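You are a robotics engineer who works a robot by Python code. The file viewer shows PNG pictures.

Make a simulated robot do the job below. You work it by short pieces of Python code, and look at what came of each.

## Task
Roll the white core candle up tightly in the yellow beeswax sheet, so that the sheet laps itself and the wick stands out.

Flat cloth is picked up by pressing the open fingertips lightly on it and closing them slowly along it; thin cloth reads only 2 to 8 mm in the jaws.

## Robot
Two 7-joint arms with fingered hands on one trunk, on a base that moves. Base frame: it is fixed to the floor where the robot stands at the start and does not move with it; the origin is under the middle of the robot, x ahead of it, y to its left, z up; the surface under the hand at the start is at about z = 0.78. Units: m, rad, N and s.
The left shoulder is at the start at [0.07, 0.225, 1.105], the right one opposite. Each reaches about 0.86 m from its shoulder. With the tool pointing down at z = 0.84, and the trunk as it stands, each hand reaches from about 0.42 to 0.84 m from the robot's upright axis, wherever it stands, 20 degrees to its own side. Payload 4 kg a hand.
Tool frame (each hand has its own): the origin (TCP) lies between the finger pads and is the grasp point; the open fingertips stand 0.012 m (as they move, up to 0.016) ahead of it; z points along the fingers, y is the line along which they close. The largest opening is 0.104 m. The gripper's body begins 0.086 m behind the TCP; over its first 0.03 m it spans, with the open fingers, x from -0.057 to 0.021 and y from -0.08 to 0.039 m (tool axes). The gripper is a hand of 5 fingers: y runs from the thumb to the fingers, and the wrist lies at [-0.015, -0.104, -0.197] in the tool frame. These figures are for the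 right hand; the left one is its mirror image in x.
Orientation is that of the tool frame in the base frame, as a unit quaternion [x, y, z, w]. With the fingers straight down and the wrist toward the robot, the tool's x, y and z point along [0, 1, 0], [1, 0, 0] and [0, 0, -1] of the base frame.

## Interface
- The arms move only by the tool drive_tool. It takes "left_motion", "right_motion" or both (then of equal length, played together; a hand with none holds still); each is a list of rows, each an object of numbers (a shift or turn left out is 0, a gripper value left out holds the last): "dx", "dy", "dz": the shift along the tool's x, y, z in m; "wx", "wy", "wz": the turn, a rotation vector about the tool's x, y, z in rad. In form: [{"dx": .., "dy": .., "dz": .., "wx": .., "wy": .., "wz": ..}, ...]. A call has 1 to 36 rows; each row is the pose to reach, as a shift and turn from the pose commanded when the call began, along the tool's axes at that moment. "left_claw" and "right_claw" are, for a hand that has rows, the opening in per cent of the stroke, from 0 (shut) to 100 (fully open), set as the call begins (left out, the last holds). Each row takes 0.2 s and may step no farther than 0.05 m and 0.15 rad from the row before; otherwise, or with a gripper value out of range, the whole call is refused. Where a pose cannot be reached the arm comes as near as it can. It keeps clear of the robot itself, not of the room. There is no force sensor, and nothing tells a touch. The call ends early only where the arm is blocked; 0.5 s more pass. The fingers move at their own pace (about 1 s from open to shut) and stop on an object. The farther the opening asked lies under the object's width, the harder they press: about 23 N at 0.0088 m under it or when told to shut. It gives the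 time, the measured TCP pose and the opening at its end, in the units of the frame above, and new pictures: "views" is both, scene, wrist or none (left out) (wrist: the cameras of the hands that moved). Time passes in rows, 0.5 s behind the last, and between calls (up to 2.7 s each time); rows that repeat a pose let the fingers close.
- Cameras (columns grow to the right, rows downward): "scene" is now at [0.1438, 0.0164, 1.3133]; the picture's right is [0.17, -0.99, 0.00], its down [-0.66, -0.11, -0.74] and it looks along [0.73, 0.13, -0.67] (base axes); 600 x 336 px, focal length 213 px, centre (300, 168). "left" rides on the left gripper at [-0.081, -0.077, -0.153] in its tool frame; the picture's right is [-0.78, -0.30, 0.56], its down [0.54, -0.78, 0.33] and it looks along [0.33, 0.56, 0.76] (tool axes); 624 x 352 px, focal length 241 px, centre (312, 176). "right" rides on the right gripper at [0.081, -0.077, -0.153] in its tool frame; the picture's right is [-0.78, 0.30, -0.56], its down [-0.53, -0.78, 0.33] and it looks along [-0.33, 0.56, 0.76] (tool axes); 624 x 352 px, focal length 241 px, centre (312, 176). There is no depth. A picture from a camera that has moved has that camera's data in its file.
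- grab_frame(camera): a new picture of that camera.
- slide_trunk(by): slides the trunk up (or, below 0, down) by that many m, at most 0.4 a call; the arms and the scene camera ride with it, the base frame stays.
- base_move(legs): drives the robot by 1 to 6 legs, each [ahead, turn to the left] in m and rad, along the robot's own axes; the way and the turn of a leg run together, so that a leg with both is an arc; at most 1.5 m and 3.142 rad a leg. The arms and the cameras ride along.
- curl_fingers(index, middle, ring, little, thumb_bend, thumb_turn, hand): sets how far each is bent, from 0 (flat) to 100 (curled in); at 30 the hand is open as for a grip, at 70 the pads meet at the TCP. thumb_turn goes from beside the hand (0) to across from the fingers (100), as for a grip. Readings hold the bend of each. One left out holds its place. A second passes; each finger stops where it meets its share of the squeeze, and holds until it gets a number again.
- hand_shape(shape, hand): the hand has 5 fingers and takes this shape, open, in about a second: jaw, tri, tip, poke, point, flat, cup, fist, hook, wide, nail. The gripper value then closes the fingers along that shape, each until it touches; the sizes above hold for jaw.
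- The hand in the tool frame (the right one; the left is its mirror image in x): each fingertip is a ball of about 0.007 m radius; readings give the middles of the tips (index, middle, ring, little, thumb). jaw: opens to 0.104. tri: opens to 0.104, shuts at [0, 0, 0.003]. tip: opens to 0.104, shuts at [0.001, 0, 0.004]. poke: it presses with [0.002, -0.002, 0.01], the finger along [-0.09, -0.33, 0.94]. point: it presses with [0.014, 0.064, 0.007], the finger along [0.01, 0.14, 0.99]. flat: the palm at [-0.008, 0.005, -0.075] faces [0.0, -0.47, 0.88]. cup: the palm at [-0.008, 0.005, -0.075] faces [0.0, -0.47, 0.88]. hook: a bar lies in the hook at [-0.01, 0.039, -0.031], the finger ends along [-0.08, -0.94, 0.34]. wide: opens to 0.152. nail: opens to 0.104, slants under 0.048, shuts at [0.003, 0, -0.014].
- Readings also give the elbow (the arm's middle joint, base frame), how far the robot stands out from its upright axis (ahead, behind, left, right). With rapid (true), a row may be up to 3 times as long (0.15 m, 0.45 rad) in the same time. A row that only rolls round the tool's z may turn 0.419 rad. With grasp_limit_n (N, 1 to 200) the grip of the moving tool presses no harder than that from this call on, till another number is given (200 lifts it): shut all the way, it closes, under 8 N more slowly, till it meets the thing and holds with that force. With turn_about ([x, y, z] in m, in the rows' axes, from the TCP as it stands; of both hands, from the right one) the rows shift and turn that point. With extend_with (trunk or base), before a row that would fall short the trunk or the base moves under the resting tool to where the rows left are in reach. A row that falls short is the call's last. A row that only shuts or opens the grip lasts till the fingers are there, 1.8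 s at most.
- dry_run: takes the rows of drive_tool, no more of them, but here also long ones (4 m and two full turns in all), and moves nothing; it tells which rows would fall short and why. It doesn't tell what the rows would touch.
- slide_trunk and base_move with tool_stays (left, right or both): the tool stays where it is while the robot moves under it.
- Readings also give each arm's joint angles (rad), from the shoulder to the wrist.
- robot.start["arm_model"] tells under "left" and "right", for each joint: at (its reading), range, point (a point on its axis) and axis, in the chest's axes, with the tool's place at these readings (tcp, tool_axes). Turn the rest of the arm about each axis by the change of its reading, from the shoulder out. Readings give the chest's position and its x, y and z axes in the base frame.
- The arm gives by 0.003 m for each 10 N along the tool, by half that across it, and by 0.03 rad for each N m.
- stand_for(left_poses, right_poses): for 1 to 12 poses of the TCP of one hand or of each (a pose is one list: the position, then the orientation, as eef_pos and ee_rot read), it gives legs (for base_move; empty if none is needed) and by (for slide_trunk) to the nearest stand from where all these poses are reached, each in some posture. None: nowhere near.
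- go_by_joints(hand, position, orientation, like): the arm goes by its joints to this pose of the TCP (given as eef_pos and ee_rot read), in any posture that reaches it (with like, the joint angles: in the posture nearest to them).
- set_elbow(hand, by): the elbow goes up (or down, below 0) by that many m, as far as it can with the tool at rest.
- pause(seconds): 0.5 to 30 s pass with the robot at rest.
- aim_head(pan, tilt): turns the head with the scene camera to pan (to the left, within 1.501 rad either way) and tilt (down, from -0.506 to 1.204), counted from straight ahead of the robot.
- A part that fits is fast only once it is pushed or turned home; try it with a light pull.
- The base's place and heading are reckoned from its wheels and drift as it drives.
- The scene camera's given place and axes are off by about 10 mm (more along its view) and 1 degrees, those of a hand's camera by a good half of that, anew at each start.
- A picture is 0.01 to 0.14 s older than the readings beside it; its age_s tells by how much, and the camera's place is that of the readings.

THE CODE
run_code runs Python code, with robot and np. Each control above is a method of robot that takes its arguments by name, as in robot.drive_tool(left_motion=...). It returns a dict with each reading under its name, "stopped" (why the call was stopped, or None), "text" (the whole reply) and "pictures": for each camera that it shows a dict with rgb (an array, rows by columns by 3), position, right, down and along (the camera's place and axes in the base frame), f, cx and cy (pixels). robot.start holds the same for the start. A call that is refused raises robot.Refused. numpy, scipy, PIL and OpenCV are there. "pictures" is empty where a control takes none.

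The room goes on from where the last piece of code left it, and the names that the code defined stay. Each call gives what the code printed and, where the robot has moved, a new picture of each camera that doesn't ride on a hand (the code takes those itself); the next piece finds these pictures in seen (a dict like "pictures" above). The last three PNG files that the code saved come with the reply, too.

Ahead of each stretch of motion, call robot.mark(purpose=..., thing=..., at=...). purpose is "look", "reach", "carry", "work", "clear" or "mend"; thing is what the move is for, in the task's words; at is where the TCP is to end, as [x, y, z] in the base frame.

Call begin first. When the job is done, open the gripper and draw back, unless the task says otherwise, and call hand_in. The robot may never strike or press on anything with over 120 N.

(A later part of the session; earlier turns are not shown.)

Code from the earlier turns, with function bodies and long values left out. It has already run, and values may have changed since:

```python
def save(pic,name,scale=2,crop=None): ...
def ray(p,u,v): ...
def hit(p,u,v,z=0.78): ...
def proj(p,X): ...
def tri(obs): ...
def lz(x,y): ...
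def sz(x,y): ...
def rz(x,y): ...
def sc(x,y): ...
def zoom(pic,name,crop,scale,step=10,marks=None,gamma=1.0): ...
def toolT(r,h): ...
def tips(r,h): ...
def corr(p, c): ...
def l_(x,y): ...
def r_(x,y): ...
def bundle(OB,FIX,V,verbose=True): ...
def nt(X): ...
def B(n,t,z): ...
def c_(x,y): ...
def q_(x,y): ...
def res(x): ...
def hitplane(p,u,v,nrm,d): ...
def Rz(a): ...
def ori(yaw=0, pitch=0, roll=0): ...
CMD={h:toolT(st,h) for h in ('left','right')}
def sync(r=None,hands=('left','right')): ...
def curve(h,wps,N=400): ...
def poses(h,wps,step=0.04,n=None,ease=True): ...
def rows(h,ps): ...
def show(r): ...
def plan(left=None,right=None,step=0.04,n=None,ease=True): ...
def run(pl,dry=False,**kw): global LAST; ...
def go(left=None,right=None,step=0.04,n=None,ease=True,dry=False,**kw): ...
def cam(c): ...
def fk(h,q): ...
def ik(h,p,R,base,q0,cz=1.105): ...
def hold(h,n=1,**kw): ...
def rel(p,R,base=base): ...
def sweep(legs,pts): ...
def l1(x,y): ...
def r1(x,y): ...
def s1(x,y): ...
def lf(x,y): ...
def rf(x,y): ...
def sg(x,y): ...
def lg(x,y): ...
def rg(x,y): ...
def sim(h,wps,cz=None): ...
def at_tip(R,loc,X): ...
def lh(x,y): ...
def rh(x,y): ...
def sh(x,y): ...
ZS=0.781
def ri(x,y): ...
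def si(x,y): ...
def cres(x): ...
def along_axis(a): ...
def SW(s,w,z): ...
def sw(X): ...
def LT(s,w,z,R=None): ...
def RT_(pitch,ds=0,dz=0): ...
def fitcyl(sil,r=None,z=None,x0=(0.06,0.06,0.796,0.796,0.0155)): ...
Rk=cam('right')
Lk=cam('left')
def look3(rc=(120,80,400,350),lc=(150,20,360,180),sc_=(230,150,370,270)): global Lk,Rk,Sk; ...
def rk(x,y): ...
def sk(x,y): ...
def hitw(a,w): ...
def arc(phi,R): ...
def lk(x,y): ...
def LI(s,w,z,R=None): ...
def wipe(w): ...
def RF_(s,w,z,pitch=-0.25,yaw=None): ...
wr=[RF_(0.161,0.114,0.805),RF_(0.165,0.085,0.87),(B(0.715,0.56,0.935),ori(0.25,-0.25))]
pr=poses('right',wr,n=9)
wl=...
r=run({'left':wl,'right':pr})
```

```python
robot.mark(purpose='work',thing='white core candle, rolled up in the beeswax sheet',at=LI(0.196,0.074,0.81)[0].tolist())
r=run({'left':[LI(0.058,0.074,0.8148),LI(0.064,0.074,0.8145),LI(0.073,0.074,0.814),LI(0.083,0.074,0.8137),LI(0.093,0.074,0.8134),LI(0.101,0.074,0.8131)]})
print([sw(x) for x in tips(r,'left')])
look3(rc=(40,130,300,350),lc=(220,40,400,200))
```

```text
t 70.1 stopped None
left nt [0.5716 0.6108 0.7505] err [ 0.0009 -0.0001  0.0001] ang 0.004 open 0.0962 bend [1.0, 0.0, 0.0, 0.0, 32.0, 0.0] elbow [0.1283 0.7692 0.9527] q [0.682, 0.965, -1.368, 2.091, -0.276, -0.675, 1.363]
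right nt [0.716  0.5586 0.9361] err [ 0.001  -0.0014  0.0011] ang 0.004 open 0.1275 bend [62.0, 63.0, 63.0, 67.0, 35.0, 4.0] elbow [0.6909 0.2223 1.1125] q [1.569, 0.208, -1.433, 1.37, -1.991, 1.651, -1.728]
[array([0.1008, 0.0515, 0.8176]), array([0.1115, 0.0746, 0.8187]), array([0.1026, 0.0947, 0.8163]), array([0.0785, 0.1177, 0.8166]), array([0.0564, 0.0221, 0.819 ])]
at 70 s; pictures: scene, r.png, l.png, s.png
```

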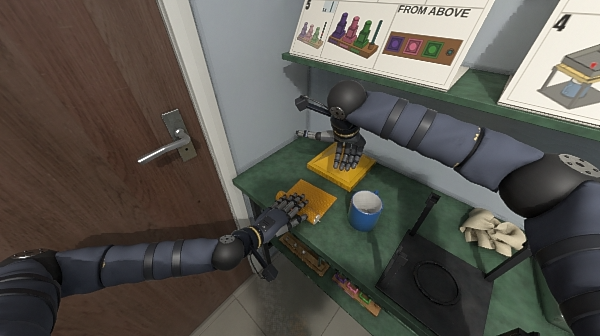

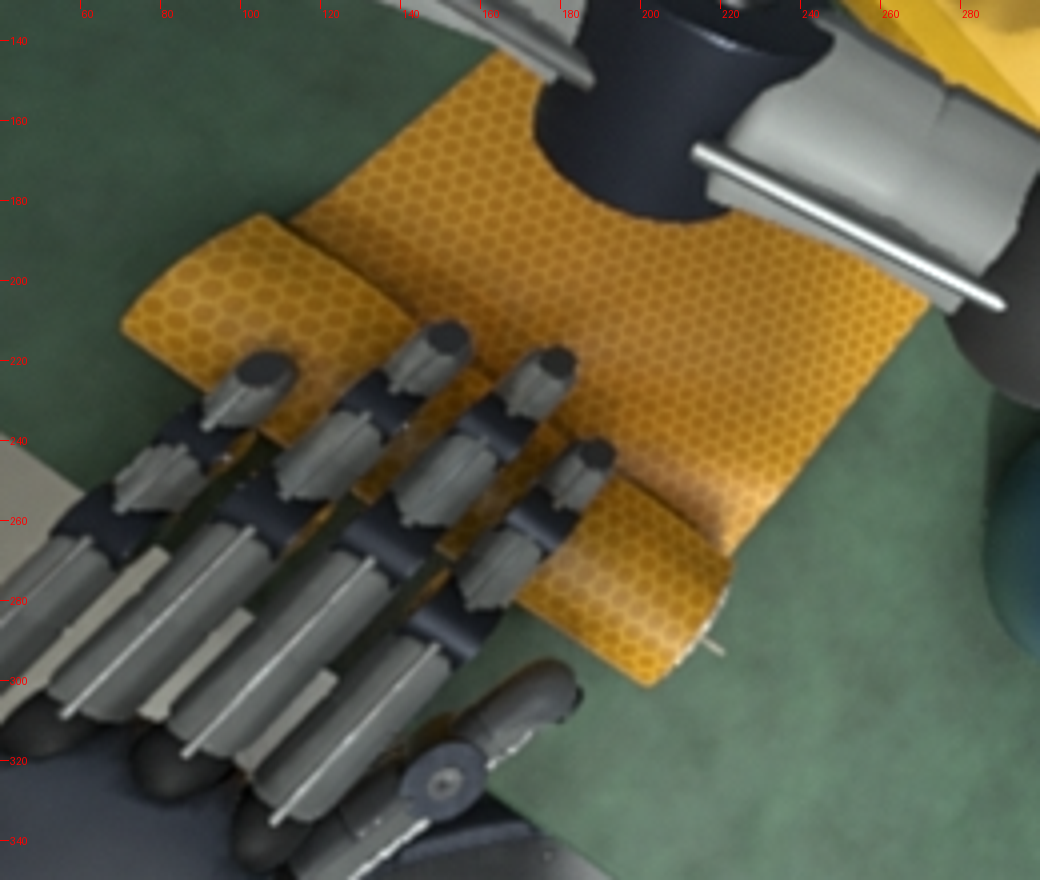

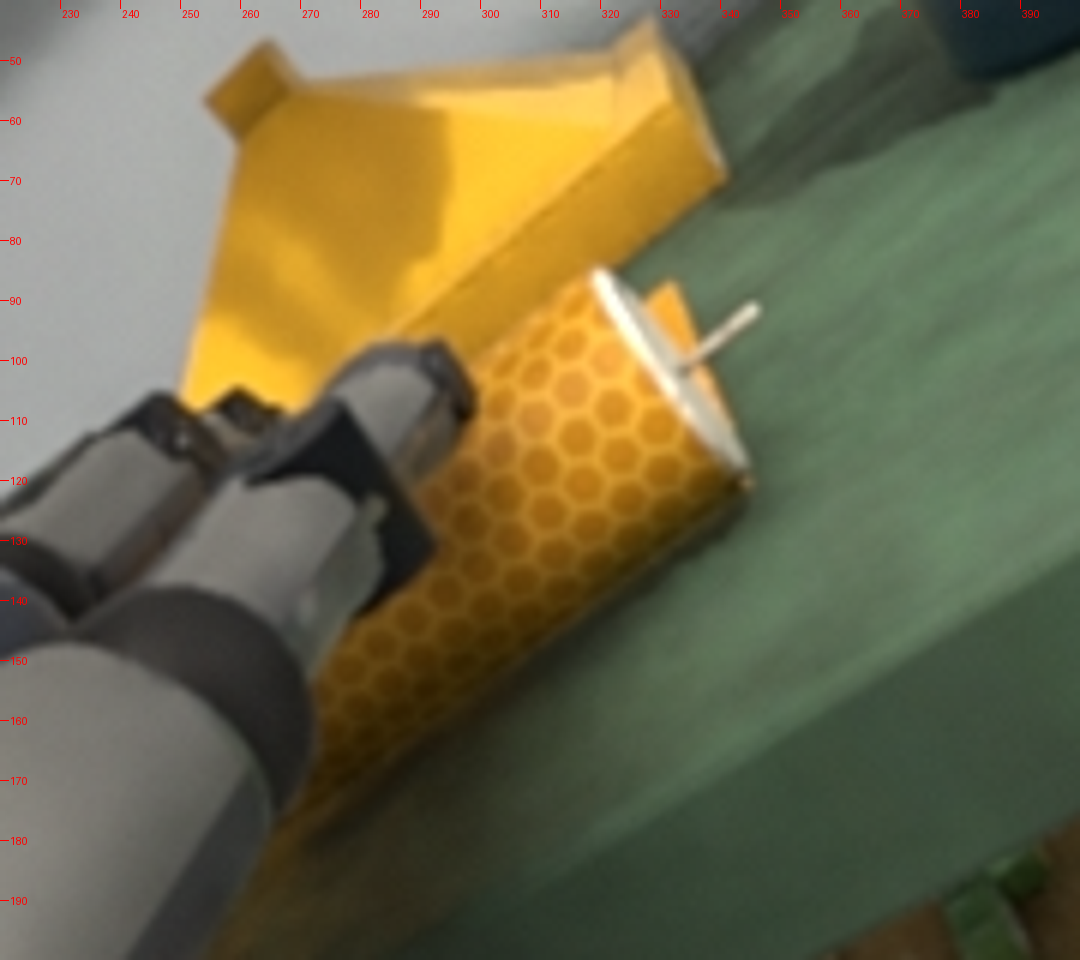

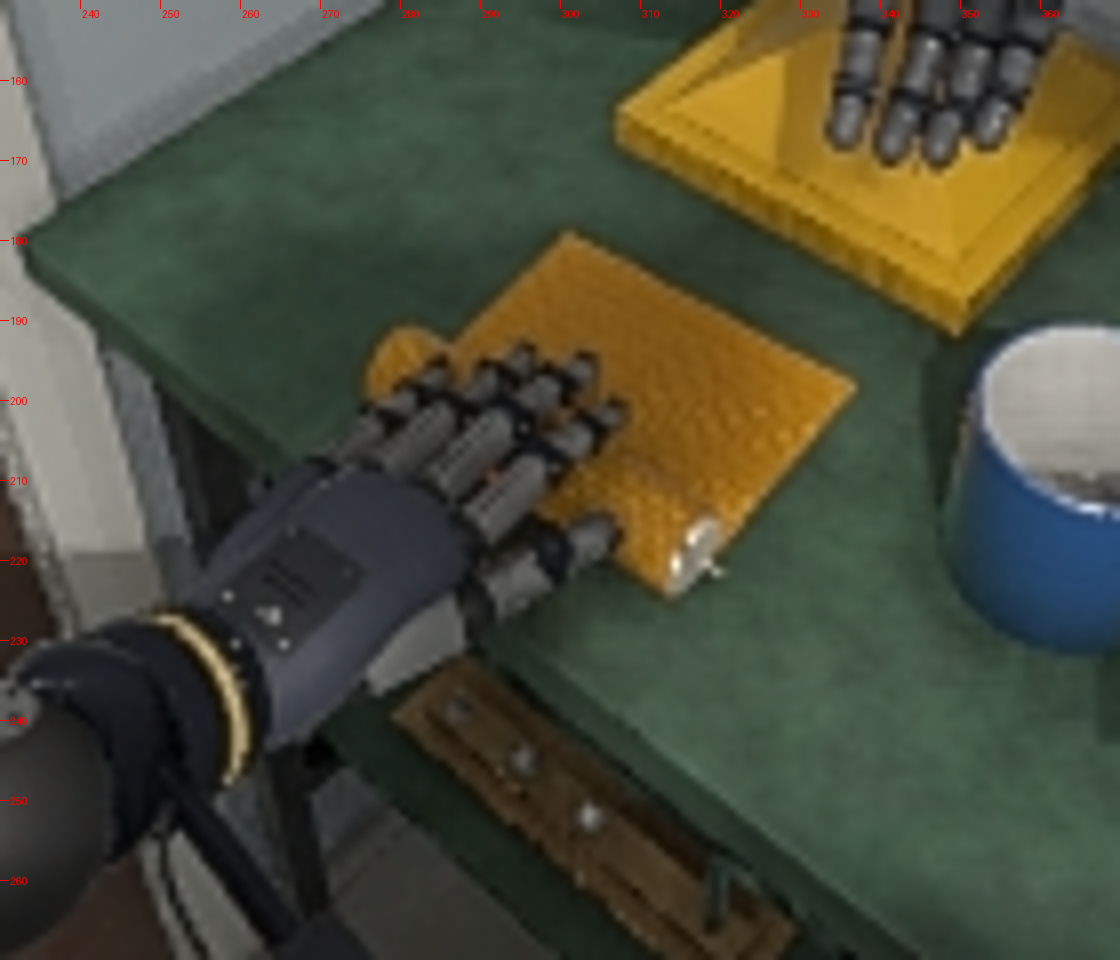

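```python
r=run({'left':[LI(0.108,0.074,0.8128),LI(0.117,0.074,0.8125),LI(0.126,0.074,0.8122),LI(0.135,0.074,0.8119),LI(0.143,0.074,0.8116)]})
print([sw(x) for x in tips(r,'left')])
look3(rc=(40,110,300,330),lc=(220,40,400,200))
```

```text
t 71.6 stopped None
left nt [0.6137 0.6127 0.7504] err [ 0.001  -0.0011  0.0015] ang 0.007 open 0.0 bend [0.0, 0.0, 0.0, 0.0, 32.0, 0.0] elbow [0.1689 0.7672 0.9492] q [0.771, 0.866, -1.395, 1.981, -0.194, -0.663, 1.333]
right nt [0.7161 0.5587 0.9361] err [ 0.0011 -0.0013  0.0011] ang 0.004 open 0.1275 bend [62.0, 63.0, 63.0, 67.0, 35.0, 4.0] elbow [0.6909 0.2223 1.1125] q [1.571, 0.208, -1.433, 1.37, -1.99, 1.653, -1.728]
[array([0.1433, 0.0509, 0.8182]), array([0.1535, 0.0744, 0.8186]), array([0.1451, 0.0949, 0.8183]), array([0.1197, 0.1164, 0.8188]), array([0.098 , 0.0219, 0.8195])]
at 72 s; pictures: scene, r.png, l.png, s.png
```

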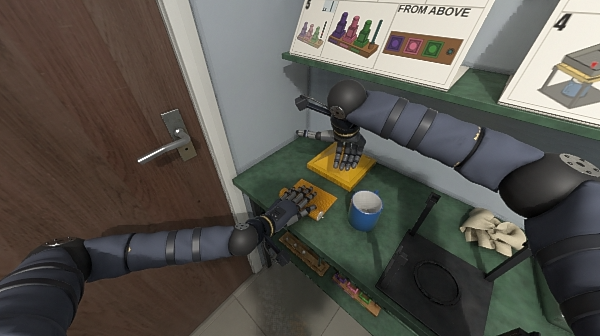

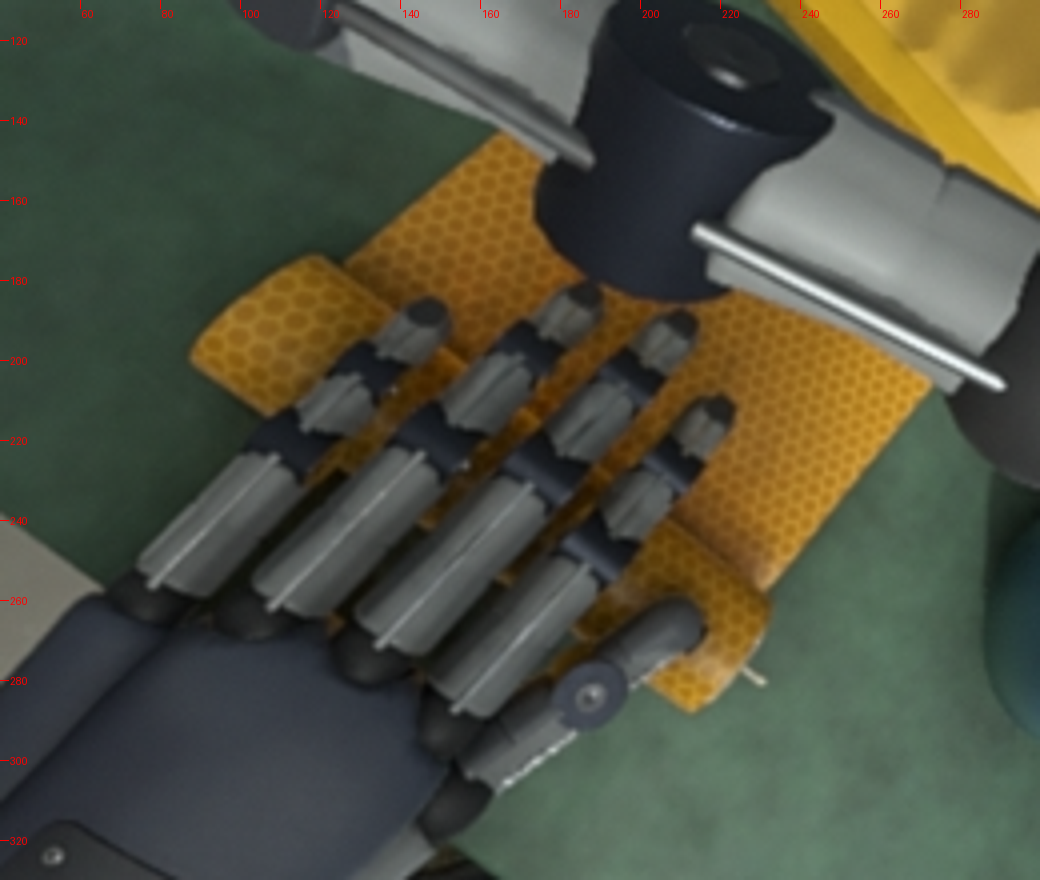

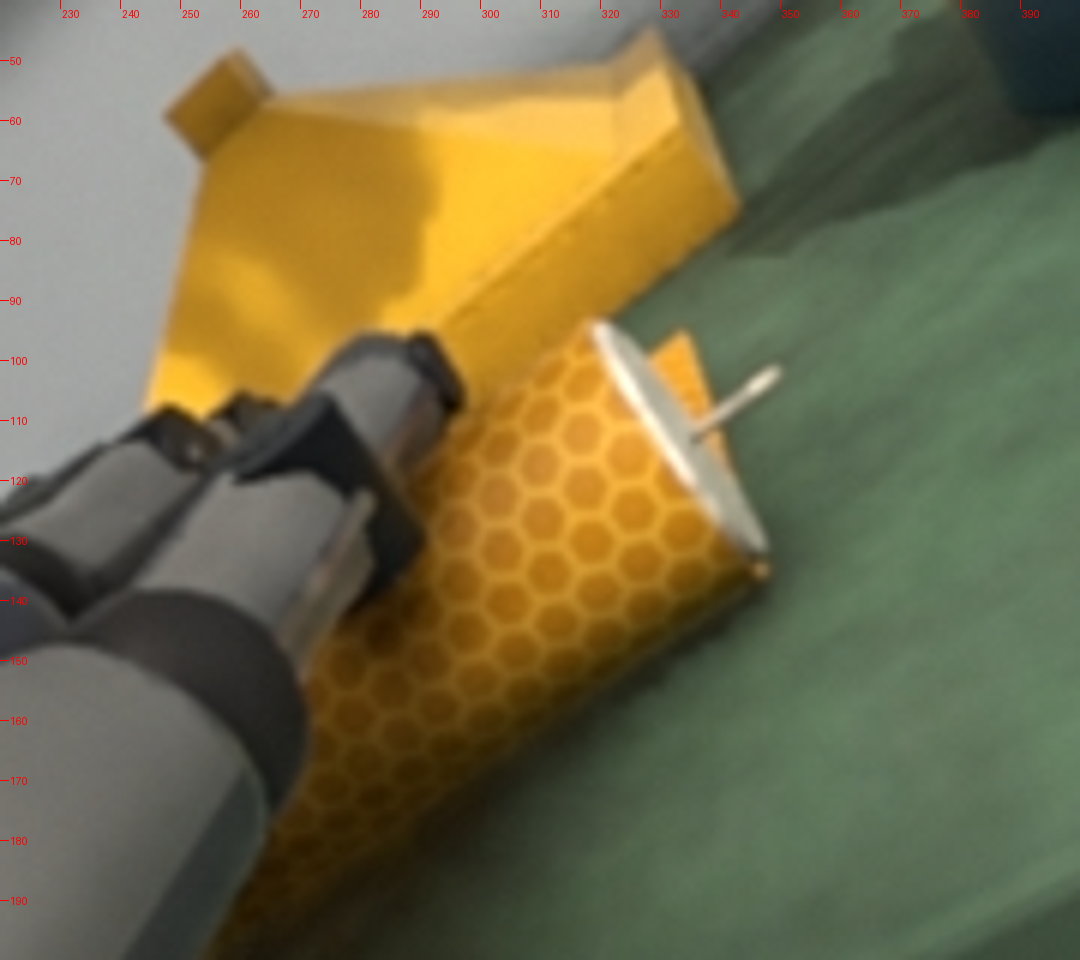

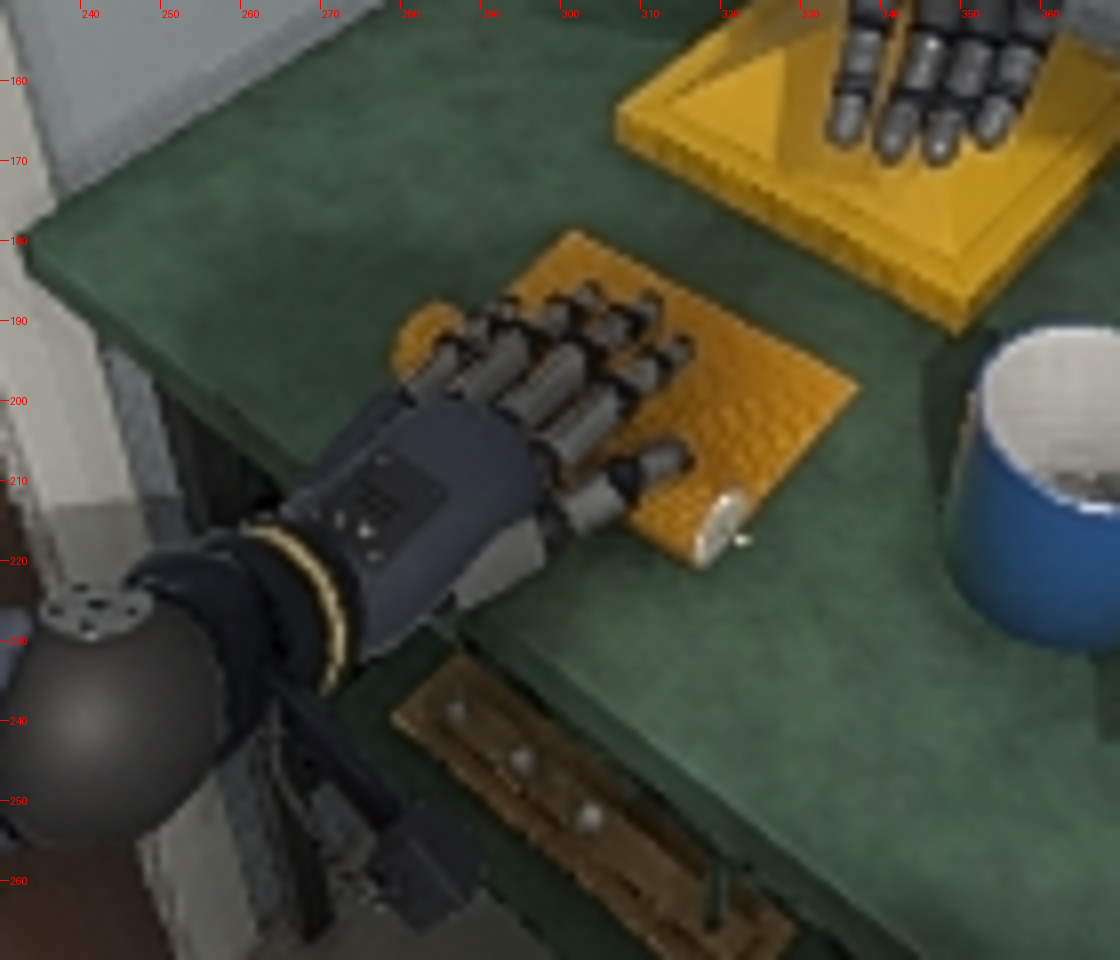

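```python
def rk(x,y): return (Rk,40+x/4,110+y/4)
def lk(x,y): return (Lk,220+x/6,40+y/6)
X,e=tri([rk(764,683),lk(780,371)]);print('wick',sw(X),e)
print('near',[sw(hit(*rk(*a),0.797)) for a in ((188,358),(265,414),(640,678),(692,713))])
print('far',[sw(hit(*rk(*a),0.797)) for a in ((322,254),(395,307),(670,520),(770,597))])
print('FR',sw(hit(*rk(931,382),ZS)),sw(hit(*sk(860,386),ZS)),'FL',sw(hit(*sk(574,229),ZS)))
```

```text
wick [ 0.0944 -0.0153  0.7957] [array([0.7, 0.4]), array([-0.9,  1.2])]
near [array([0.0788, 0.1508, 0.797 ]), array([0.0784, 0.1301, 0.797 ]), array([0.0777, 0.0154, 0.797 ]), array([ 0.078 , -0.0024,  0.797 ])]
far [array([0.1146, 0.1498, 0.797 ]), array([0.115 , 0.1289, 0.797 ]), array([0.1139, 0.038 , 0.797 ]), array([0.1136, 0.0008, 0.797 ])]
FR [ 1.973e-01 -3.000e-04  7.810e-01] [ 0.1997 -0.0018  0.781 ] FL [0.2015 0.1483 0.781 ]
at 72 s; pictures: none, as the robot has not moved
```

```python
r=run({'left':[LI(0.150,0.074,0.8116),LI(0.159,0.074,0.8116),LI(0.168,0.074,0.8116),LI(0.177,0.074,0.8116),LI(0.184,0.074,0.8116)]})
print([sw(x) for x in tips(r,'left')])
look3(rc=(40,110,300,330),lc=(220,40,400,200))
```

```text
t 73.1 stopped None
left nt [0.6539 0.6166 0.7532] err [ 0.0003 -0.      0.0043] ang 0.011 open 0.0 bend [0.0, 0.0, 0.0, 0.0, 71.0, 0.0] elbow [0.2042 0.7634 0.9454] q [0.836, 0.771, -1.395, 1.855, -0.112, -0.628, 1.286]
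right nt [0.7159 0.5591 0.9356] err [ 0.0009 -0.0009  0.0006] ang 0.004 open 0.1275 bend [62.0, 63.0, 63.0, 67.0, 35.0, 4.0] elbow [0.6909 0.2223 1.1125] q [1.571, 0.208, -1.433, 1.37, -1.99, 1.653, -1.728]
[array([0.1835, 0.0521, 0.8212]), array([0.1938, 0.0756, 0.8215]), array([0.1854, 0.0961, 0.8211]), array([0.1601, 0.1176, 0.8215]), array([0.1376, 0.0251, 0.8215])]
at 73 s; pictures: scene, r.png, l.png, s.png
```

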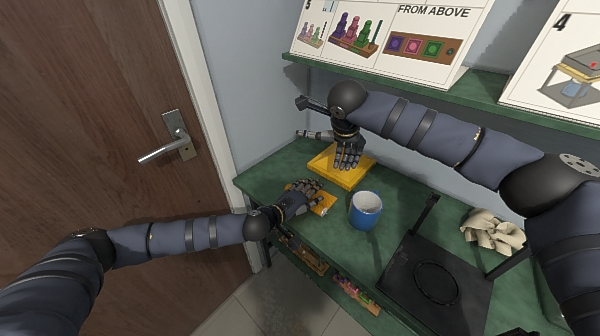

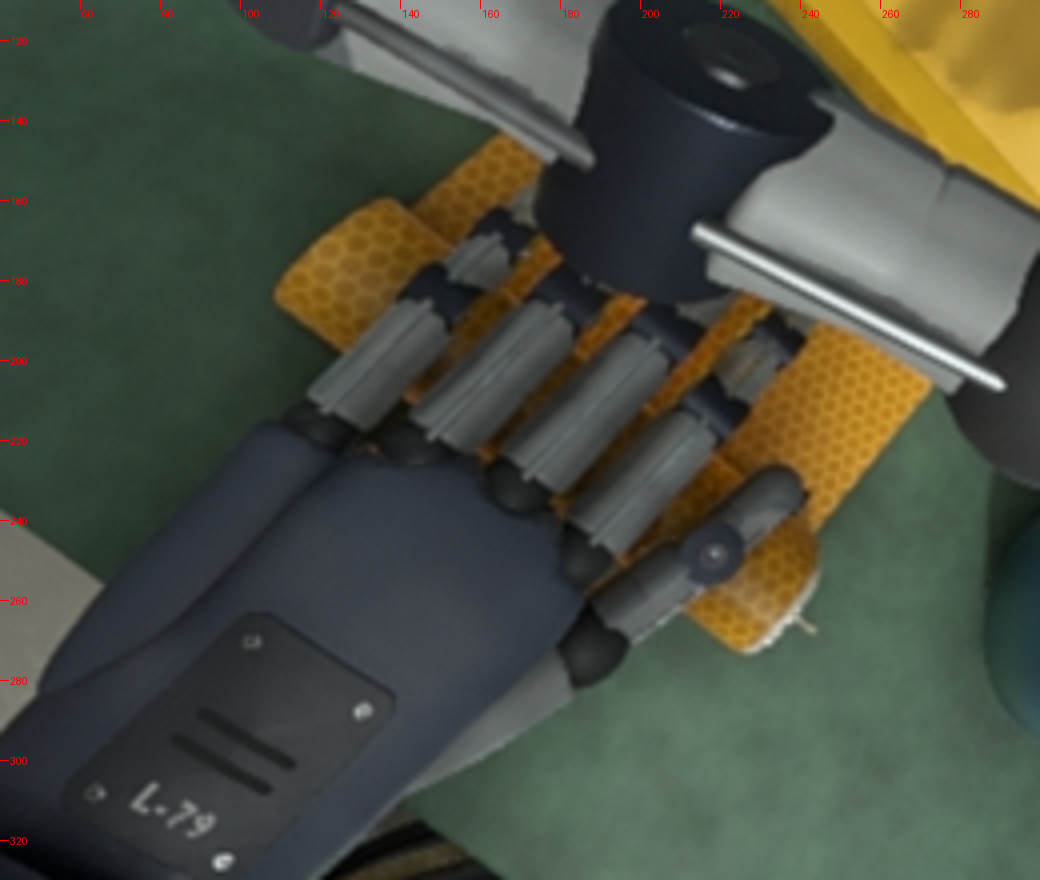

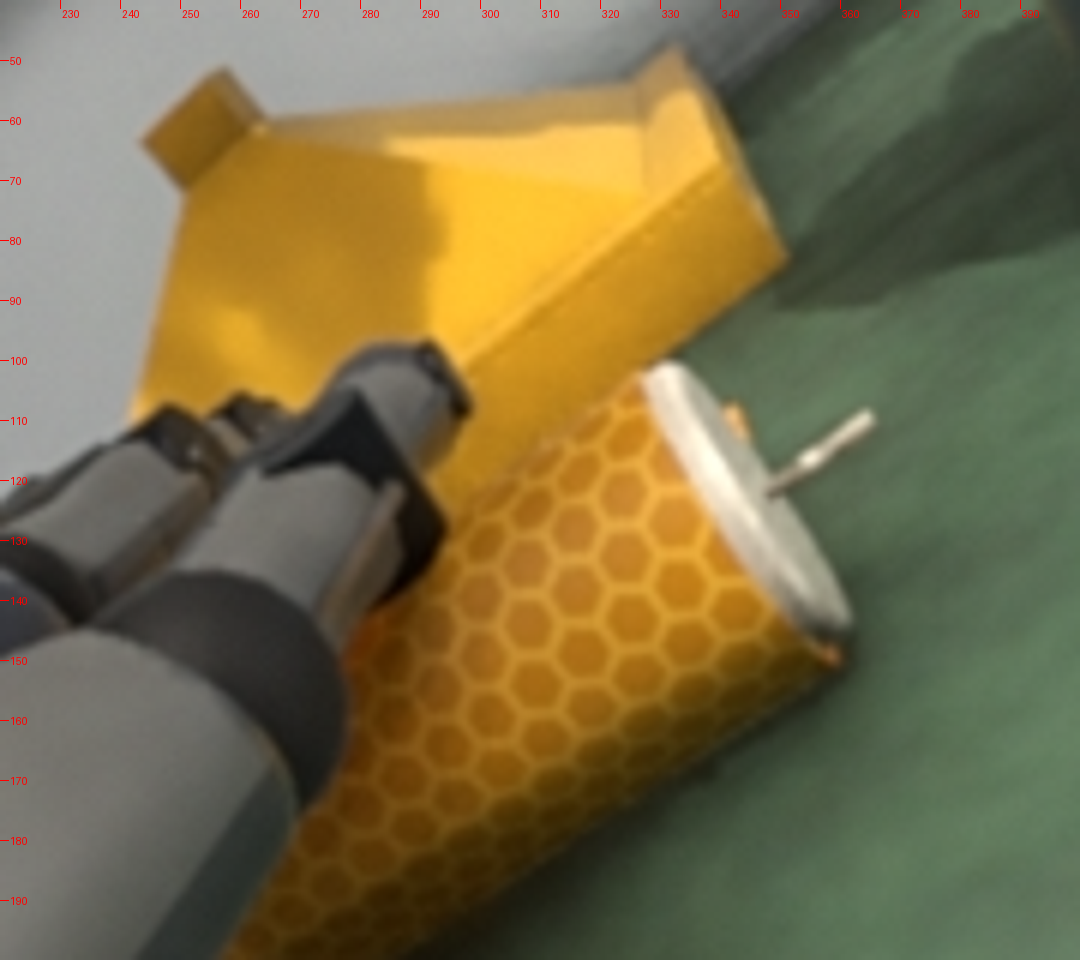

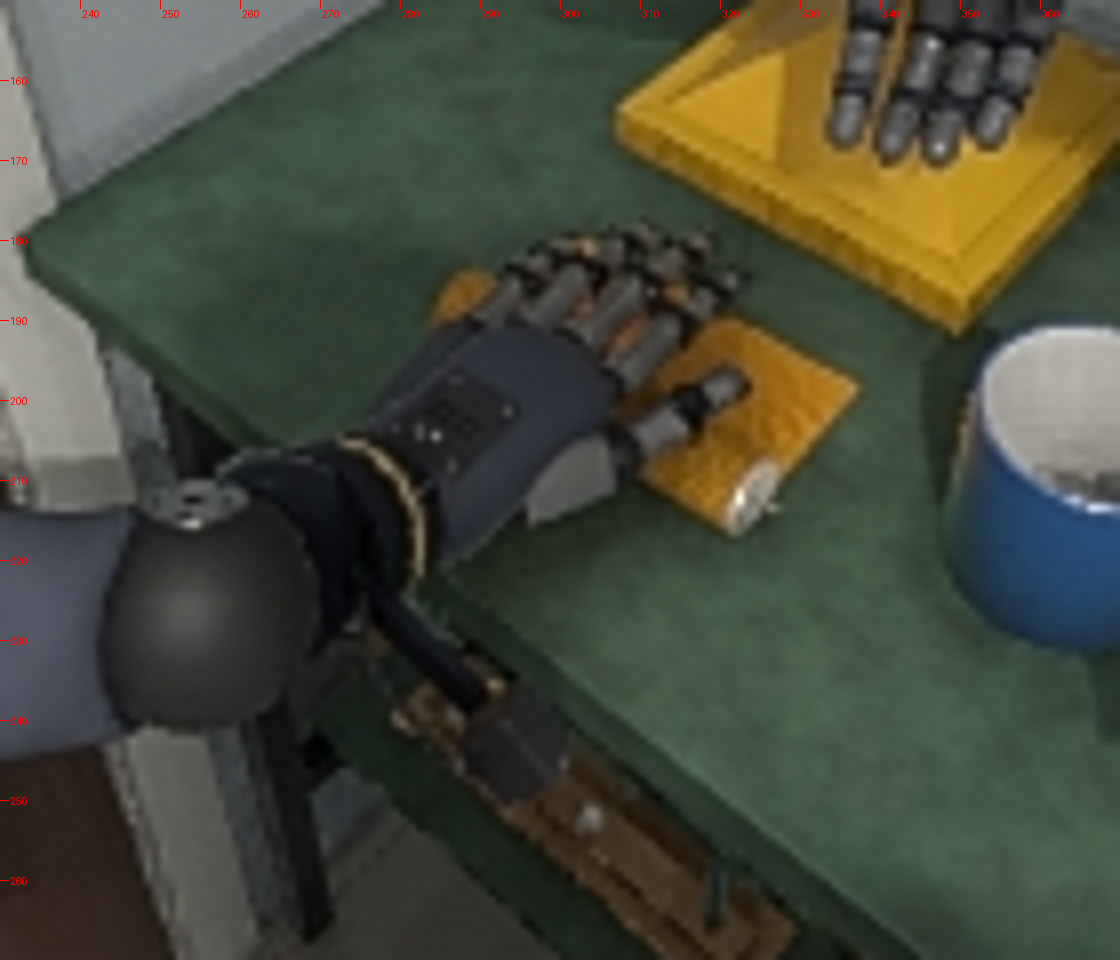

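```python
print('near',[sw(hit(*rk(*a),0.798)) for a in ((272,292),(345,350),(690,612),(745,655))])
print('far',[sw(hit(*rk(*a),0.798)) for a in ((388,197),(450,244),(820,540))])
robot.mark(purpose='reach',thing='the roll, for a second stroke',at=LI(0.115,0.074,0.82)[0].tolist())
r=run({'left':[LI(0.184,0.074,0.816),LI(0.184,0.074,0.822),LI(0.178,0.074,0.829),LI(0.160,0.074,0.833),LI(0.136,0.074,0.834),LI(0.120,0.074,0.833)]})
look3(rc=(40,110,300,330),lc=(220,40,400,200))
```

```text
near [array([0.1005, 0.1499, 0.798 ]), array([0.0997, 0.1286, 0.798 ]), array([0.0977, 0.0164, 0.798 ]), array([ 0.0971, -0.0042,  0.798 ])]
far [array([0.1346, 0.1499, 0.798 ]), array([0.1349, 0.1313, 0.798 ]), array([ 1.34e-01, -4.00e-04,  7.98e-01])]
t 74.8 stopped None
left nt [0.5881 0.611  0.7693] err [-0.0017 -0.0012 -0.001 ] ang 0.002 open 0.0 bend [0.0, 0.0, 0.0, 0.0, 32.0, 0.0] elbow [0.1457 0.7737 0.962 ] q [0.77, 0.948, -1.389, 2.098, -0.169, -0.703, 1.319]
right nt [0.7162 0.5583 0.9363] err [ 0.0012 -0.0017  0.0013] ang 0.004 open 0.1275 bend [62.0, 63.0, 63.0, 67.0, 35.0, 4.0] elbow [0.6925 0.2224 1.1117] q [1.574, 0.206, -1.431, 1.368, -1.988, 1.655, -1.73]
at 75 s; pictures: scene, r.png, l.png, s.png
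```

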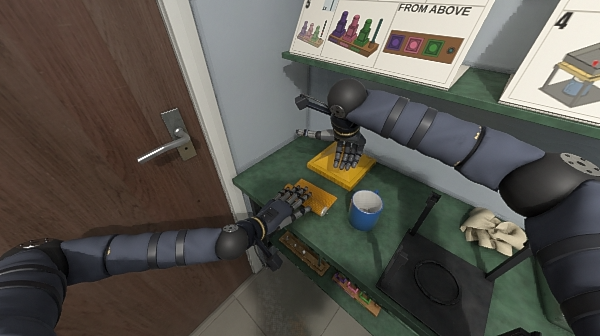

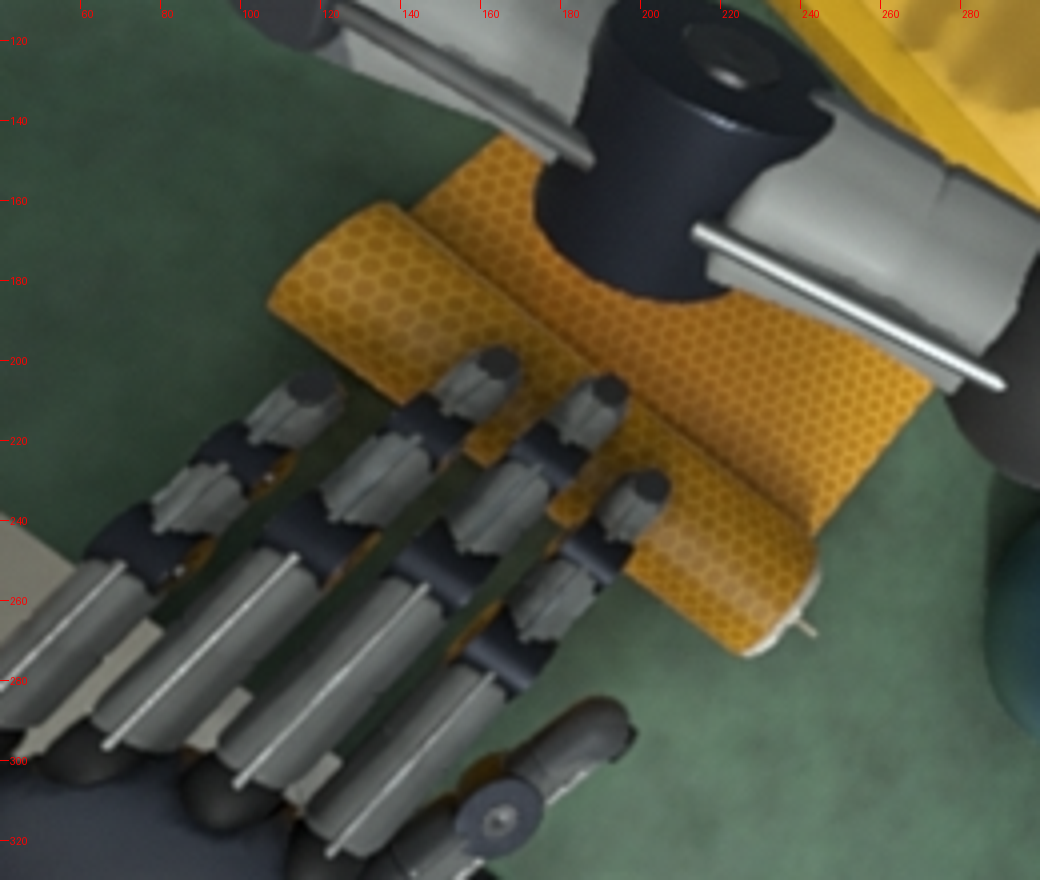

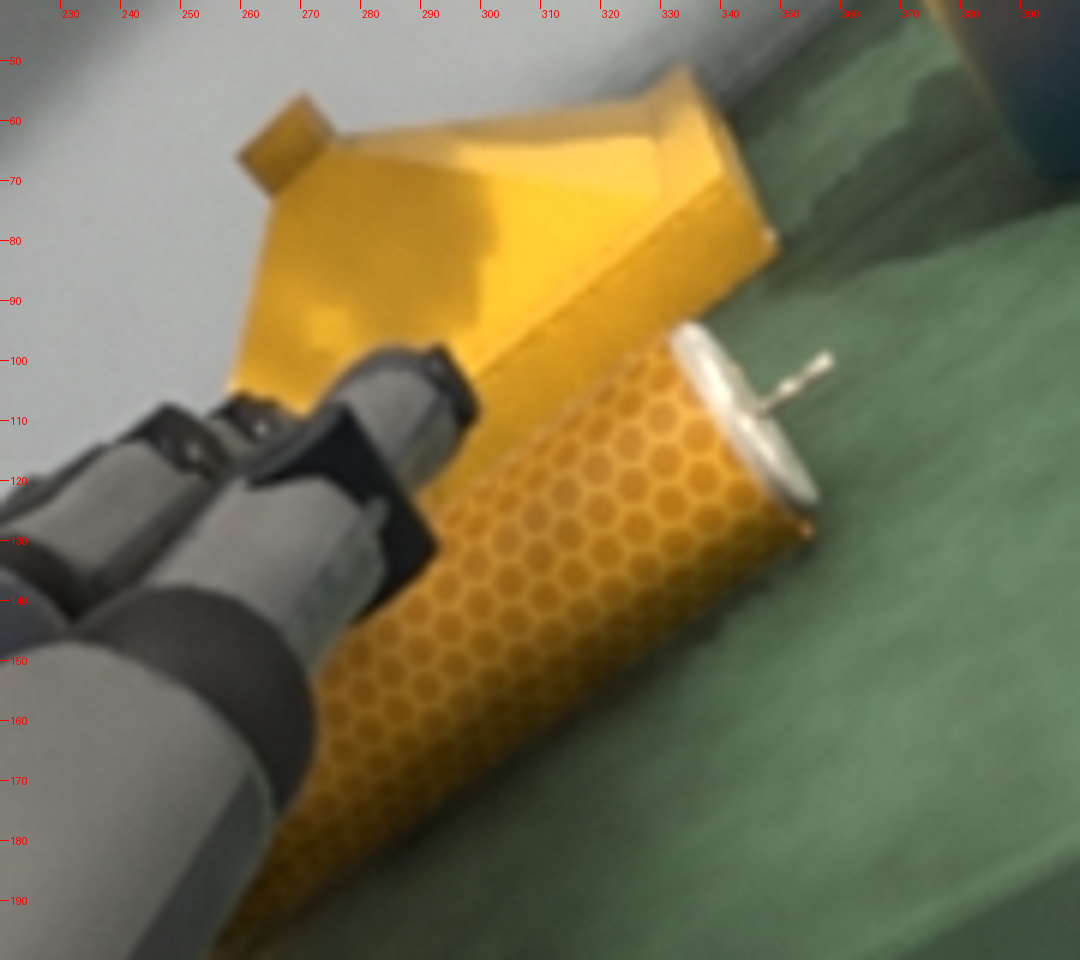

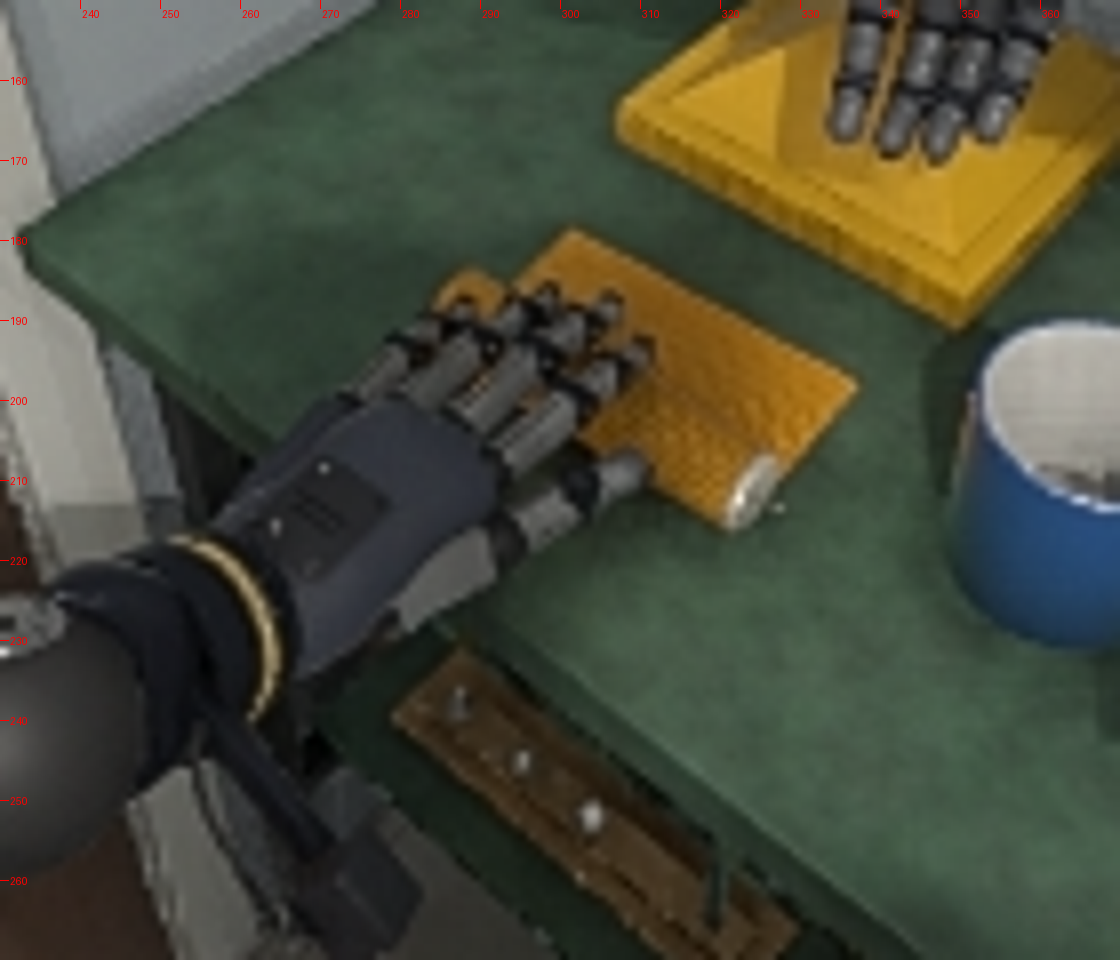

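```python
robot.mark(purpose='work',thing='white core candle, rolled up in the beeswax sheet',at=LI(0.212,0.074,0.815)[0].tolist())
wp=[LI(0.118,0.074,0.825),LI(0.118,0.074,0.819),LI(0.120,0.074,0.817)]
for s_ in np.linspace(0.128,0.204,8): wp.append(LI(s_,0.074,np.interp(s_,[0.12,0.165,0.21],[0.817,0.8148,0.815])))
wp.append(LI(0.211,0.074,0.8152))
r=run({'left':wp})
print([sw(x) for x in tips(r,'left')])
look3(rc=(80,90,340,310),lc=(220,40,400,200))
```

```text
t 77.6 stopped None
left nt [0.6806 0.6157 0.7528] err [ 0.     -0.0029  0.0003] ang 0.004 open 0.0 bend [0.0, 0.0, 0.0, 0.0, 32.0, 0.0] elbow [0.2233 0.7574 0.9469] q [0.895, 0.714, -1.426, 1.78, -0.072, -0.621, 1.276]
right nt [0.7165 0.5579 0.9359] err [ 0.0015 -0.0021  0.0009] ang 0.004 open 0.1275 bend [62.0, 63.0, 63.0, 67.0, 35.0, 4.0] elbow [0.6925 0.2224 1.1117] q [1.573, 0.208, -1.431, 1.37, -1.988, 1.653, -1.728]
[array([0.2104, 0.0486, 0.8203]), array([0.2207, 0.0721, 0.8208]), array([0.2124, 0.0926, 0.8205]), array([0.1874, 0.116 , 0.8197]), array([0.1656, 0.0201, 0.8214])]
at 78 s; pictures: scene, r.png, l.png, s.png
```

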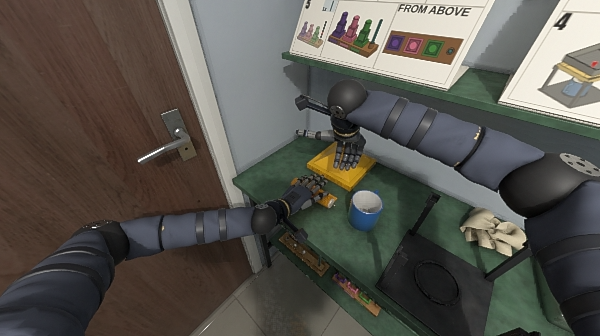

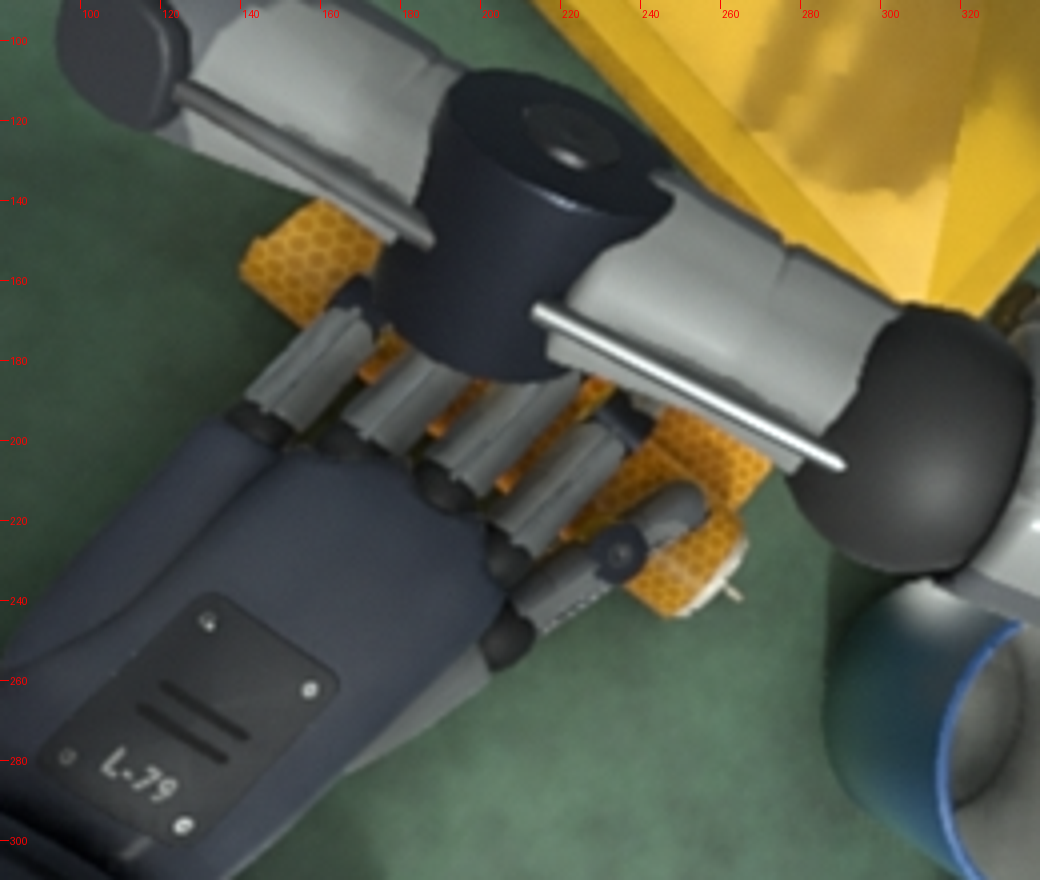

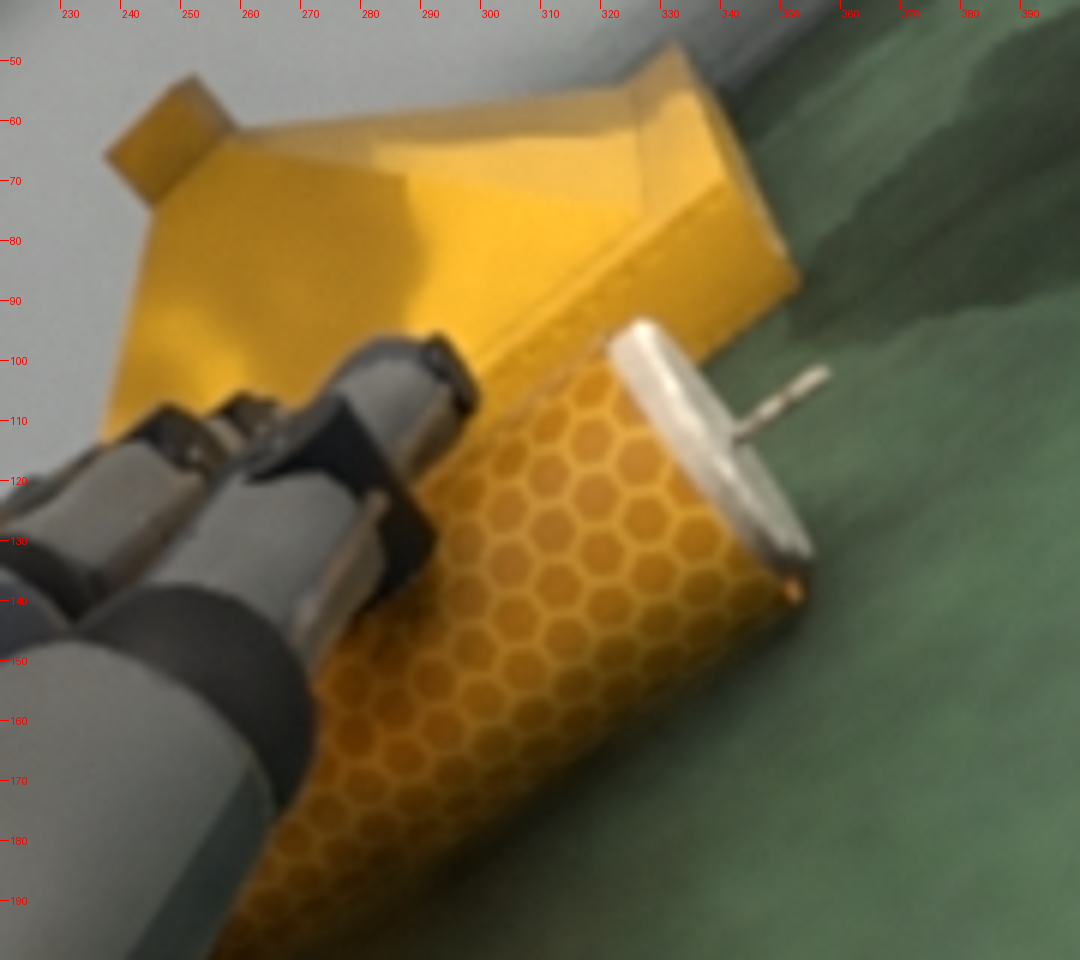

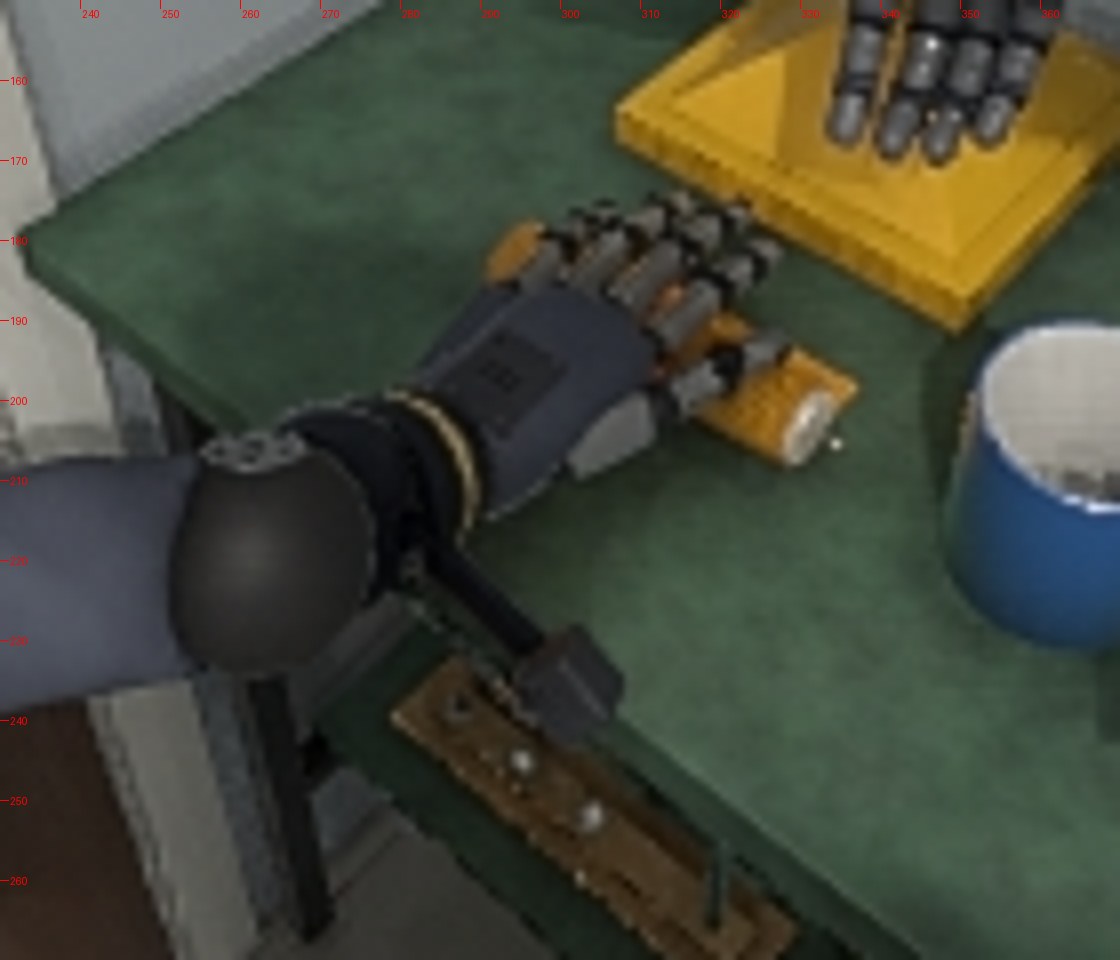

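```python
def rk(x,y): return (Rk,80+x/4,90+y/4)
print('near',[sw(hit(*rk(*a),0.798)) for a in ((238,271),(305,326),(625,585),(672,617))])
print('far',[sw(hit(*rk(*a),0.798)) for a in ((660,447),(743,520))],'FR',sw(hit(*rk(772,463),ZS)))
X,e=tri([rk(742,600),lk(830,371)]);print('wick',sw(X),e)
print('cam',sw(Lk['position']))
```

```text
near [array([0.1378, 0.1495, 0.798 ]), array([0.1374, 0.1284, 0.798 ]), array([0.1361, 0.0151, 0.798 ]), array([ 0.1373, -0.0026,  0.798 ])]
far [array([0.1739, 0.0344, 0.798 ]), array([ 0.1733, -0.0011,  0.798 ])] FR [ 0.1973 -0.0009  0.781 ]
wick [ 0.1543 -0.0183  0.7964] [array([0.4, 0.3]), array([-0.6,  0.9])]
cam [-1.000e-04 -2.040e-02  8.477e-01]
at 78 s; pictures: none, as the robot has not moved
```

```python
robot.mark(purpose='reach',thing='the roll, for the last stroke',at=LI(0.157,0.074,0.817)[0].tolist())
wl=[LI(0.211,0.074,0.819),LI(0.209,0.074,0.826),LI(0.198,0.075,0.831),LI(0.180,0.076,0.833),LI(0.164,0.076,0.831),LI(0.157,0.076,0.825),LI(0.156,0.076,0.820),LI(0.157,0.076,0.8175)]
pr=poses('right',[(B(0.68,0.42,0.99),ori(0.55,0.0))],n=8)
r=run({'left':wl,'right':pr},right_claw=100)
print([sw(x) for x in tips(r,'left')])
look3(rc=(40,30,300,250),lc=(220,40,400,200))
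```

```text
t 79.8 stopped None
left nt [0.6258 0.6152 0.7548] err [-0.0007 -0.0016  0.    ] ang 0.001 open 0.0 bend [0.0, 0.0, 0.0, 0.0, 70.0, 0.0] elbow [0.1775 0.7682 0.951 ] q [0.822, 0.845, -1.415, 1.955, -0.15, -0.665, 1.318]
right nt [0.6824 0.4217 0.9899] err [ 0.0024  0.0017 -0.0001] ang 0.003 open 0.1021 bend [30.0, 30.0, 30.0, 32.0, 30.0, 97.0] elbow [0.7157 0.072  1.1293] q [1.642, 0.684, -1.374, 2.136, -2.037, 1.646, -1.754]
[array([0.1557, 0.052 , 0.8223]), array([0.166 , 0.0755, 0.8228]), array([0.1576, 0.096 , 0.8226]), array([0.1326, 0.1193, 0.8218]), array([0.1109, 0.0248, 0.8229])]
at 80 s; pictures: scene, r.png, l.png, s.png
```

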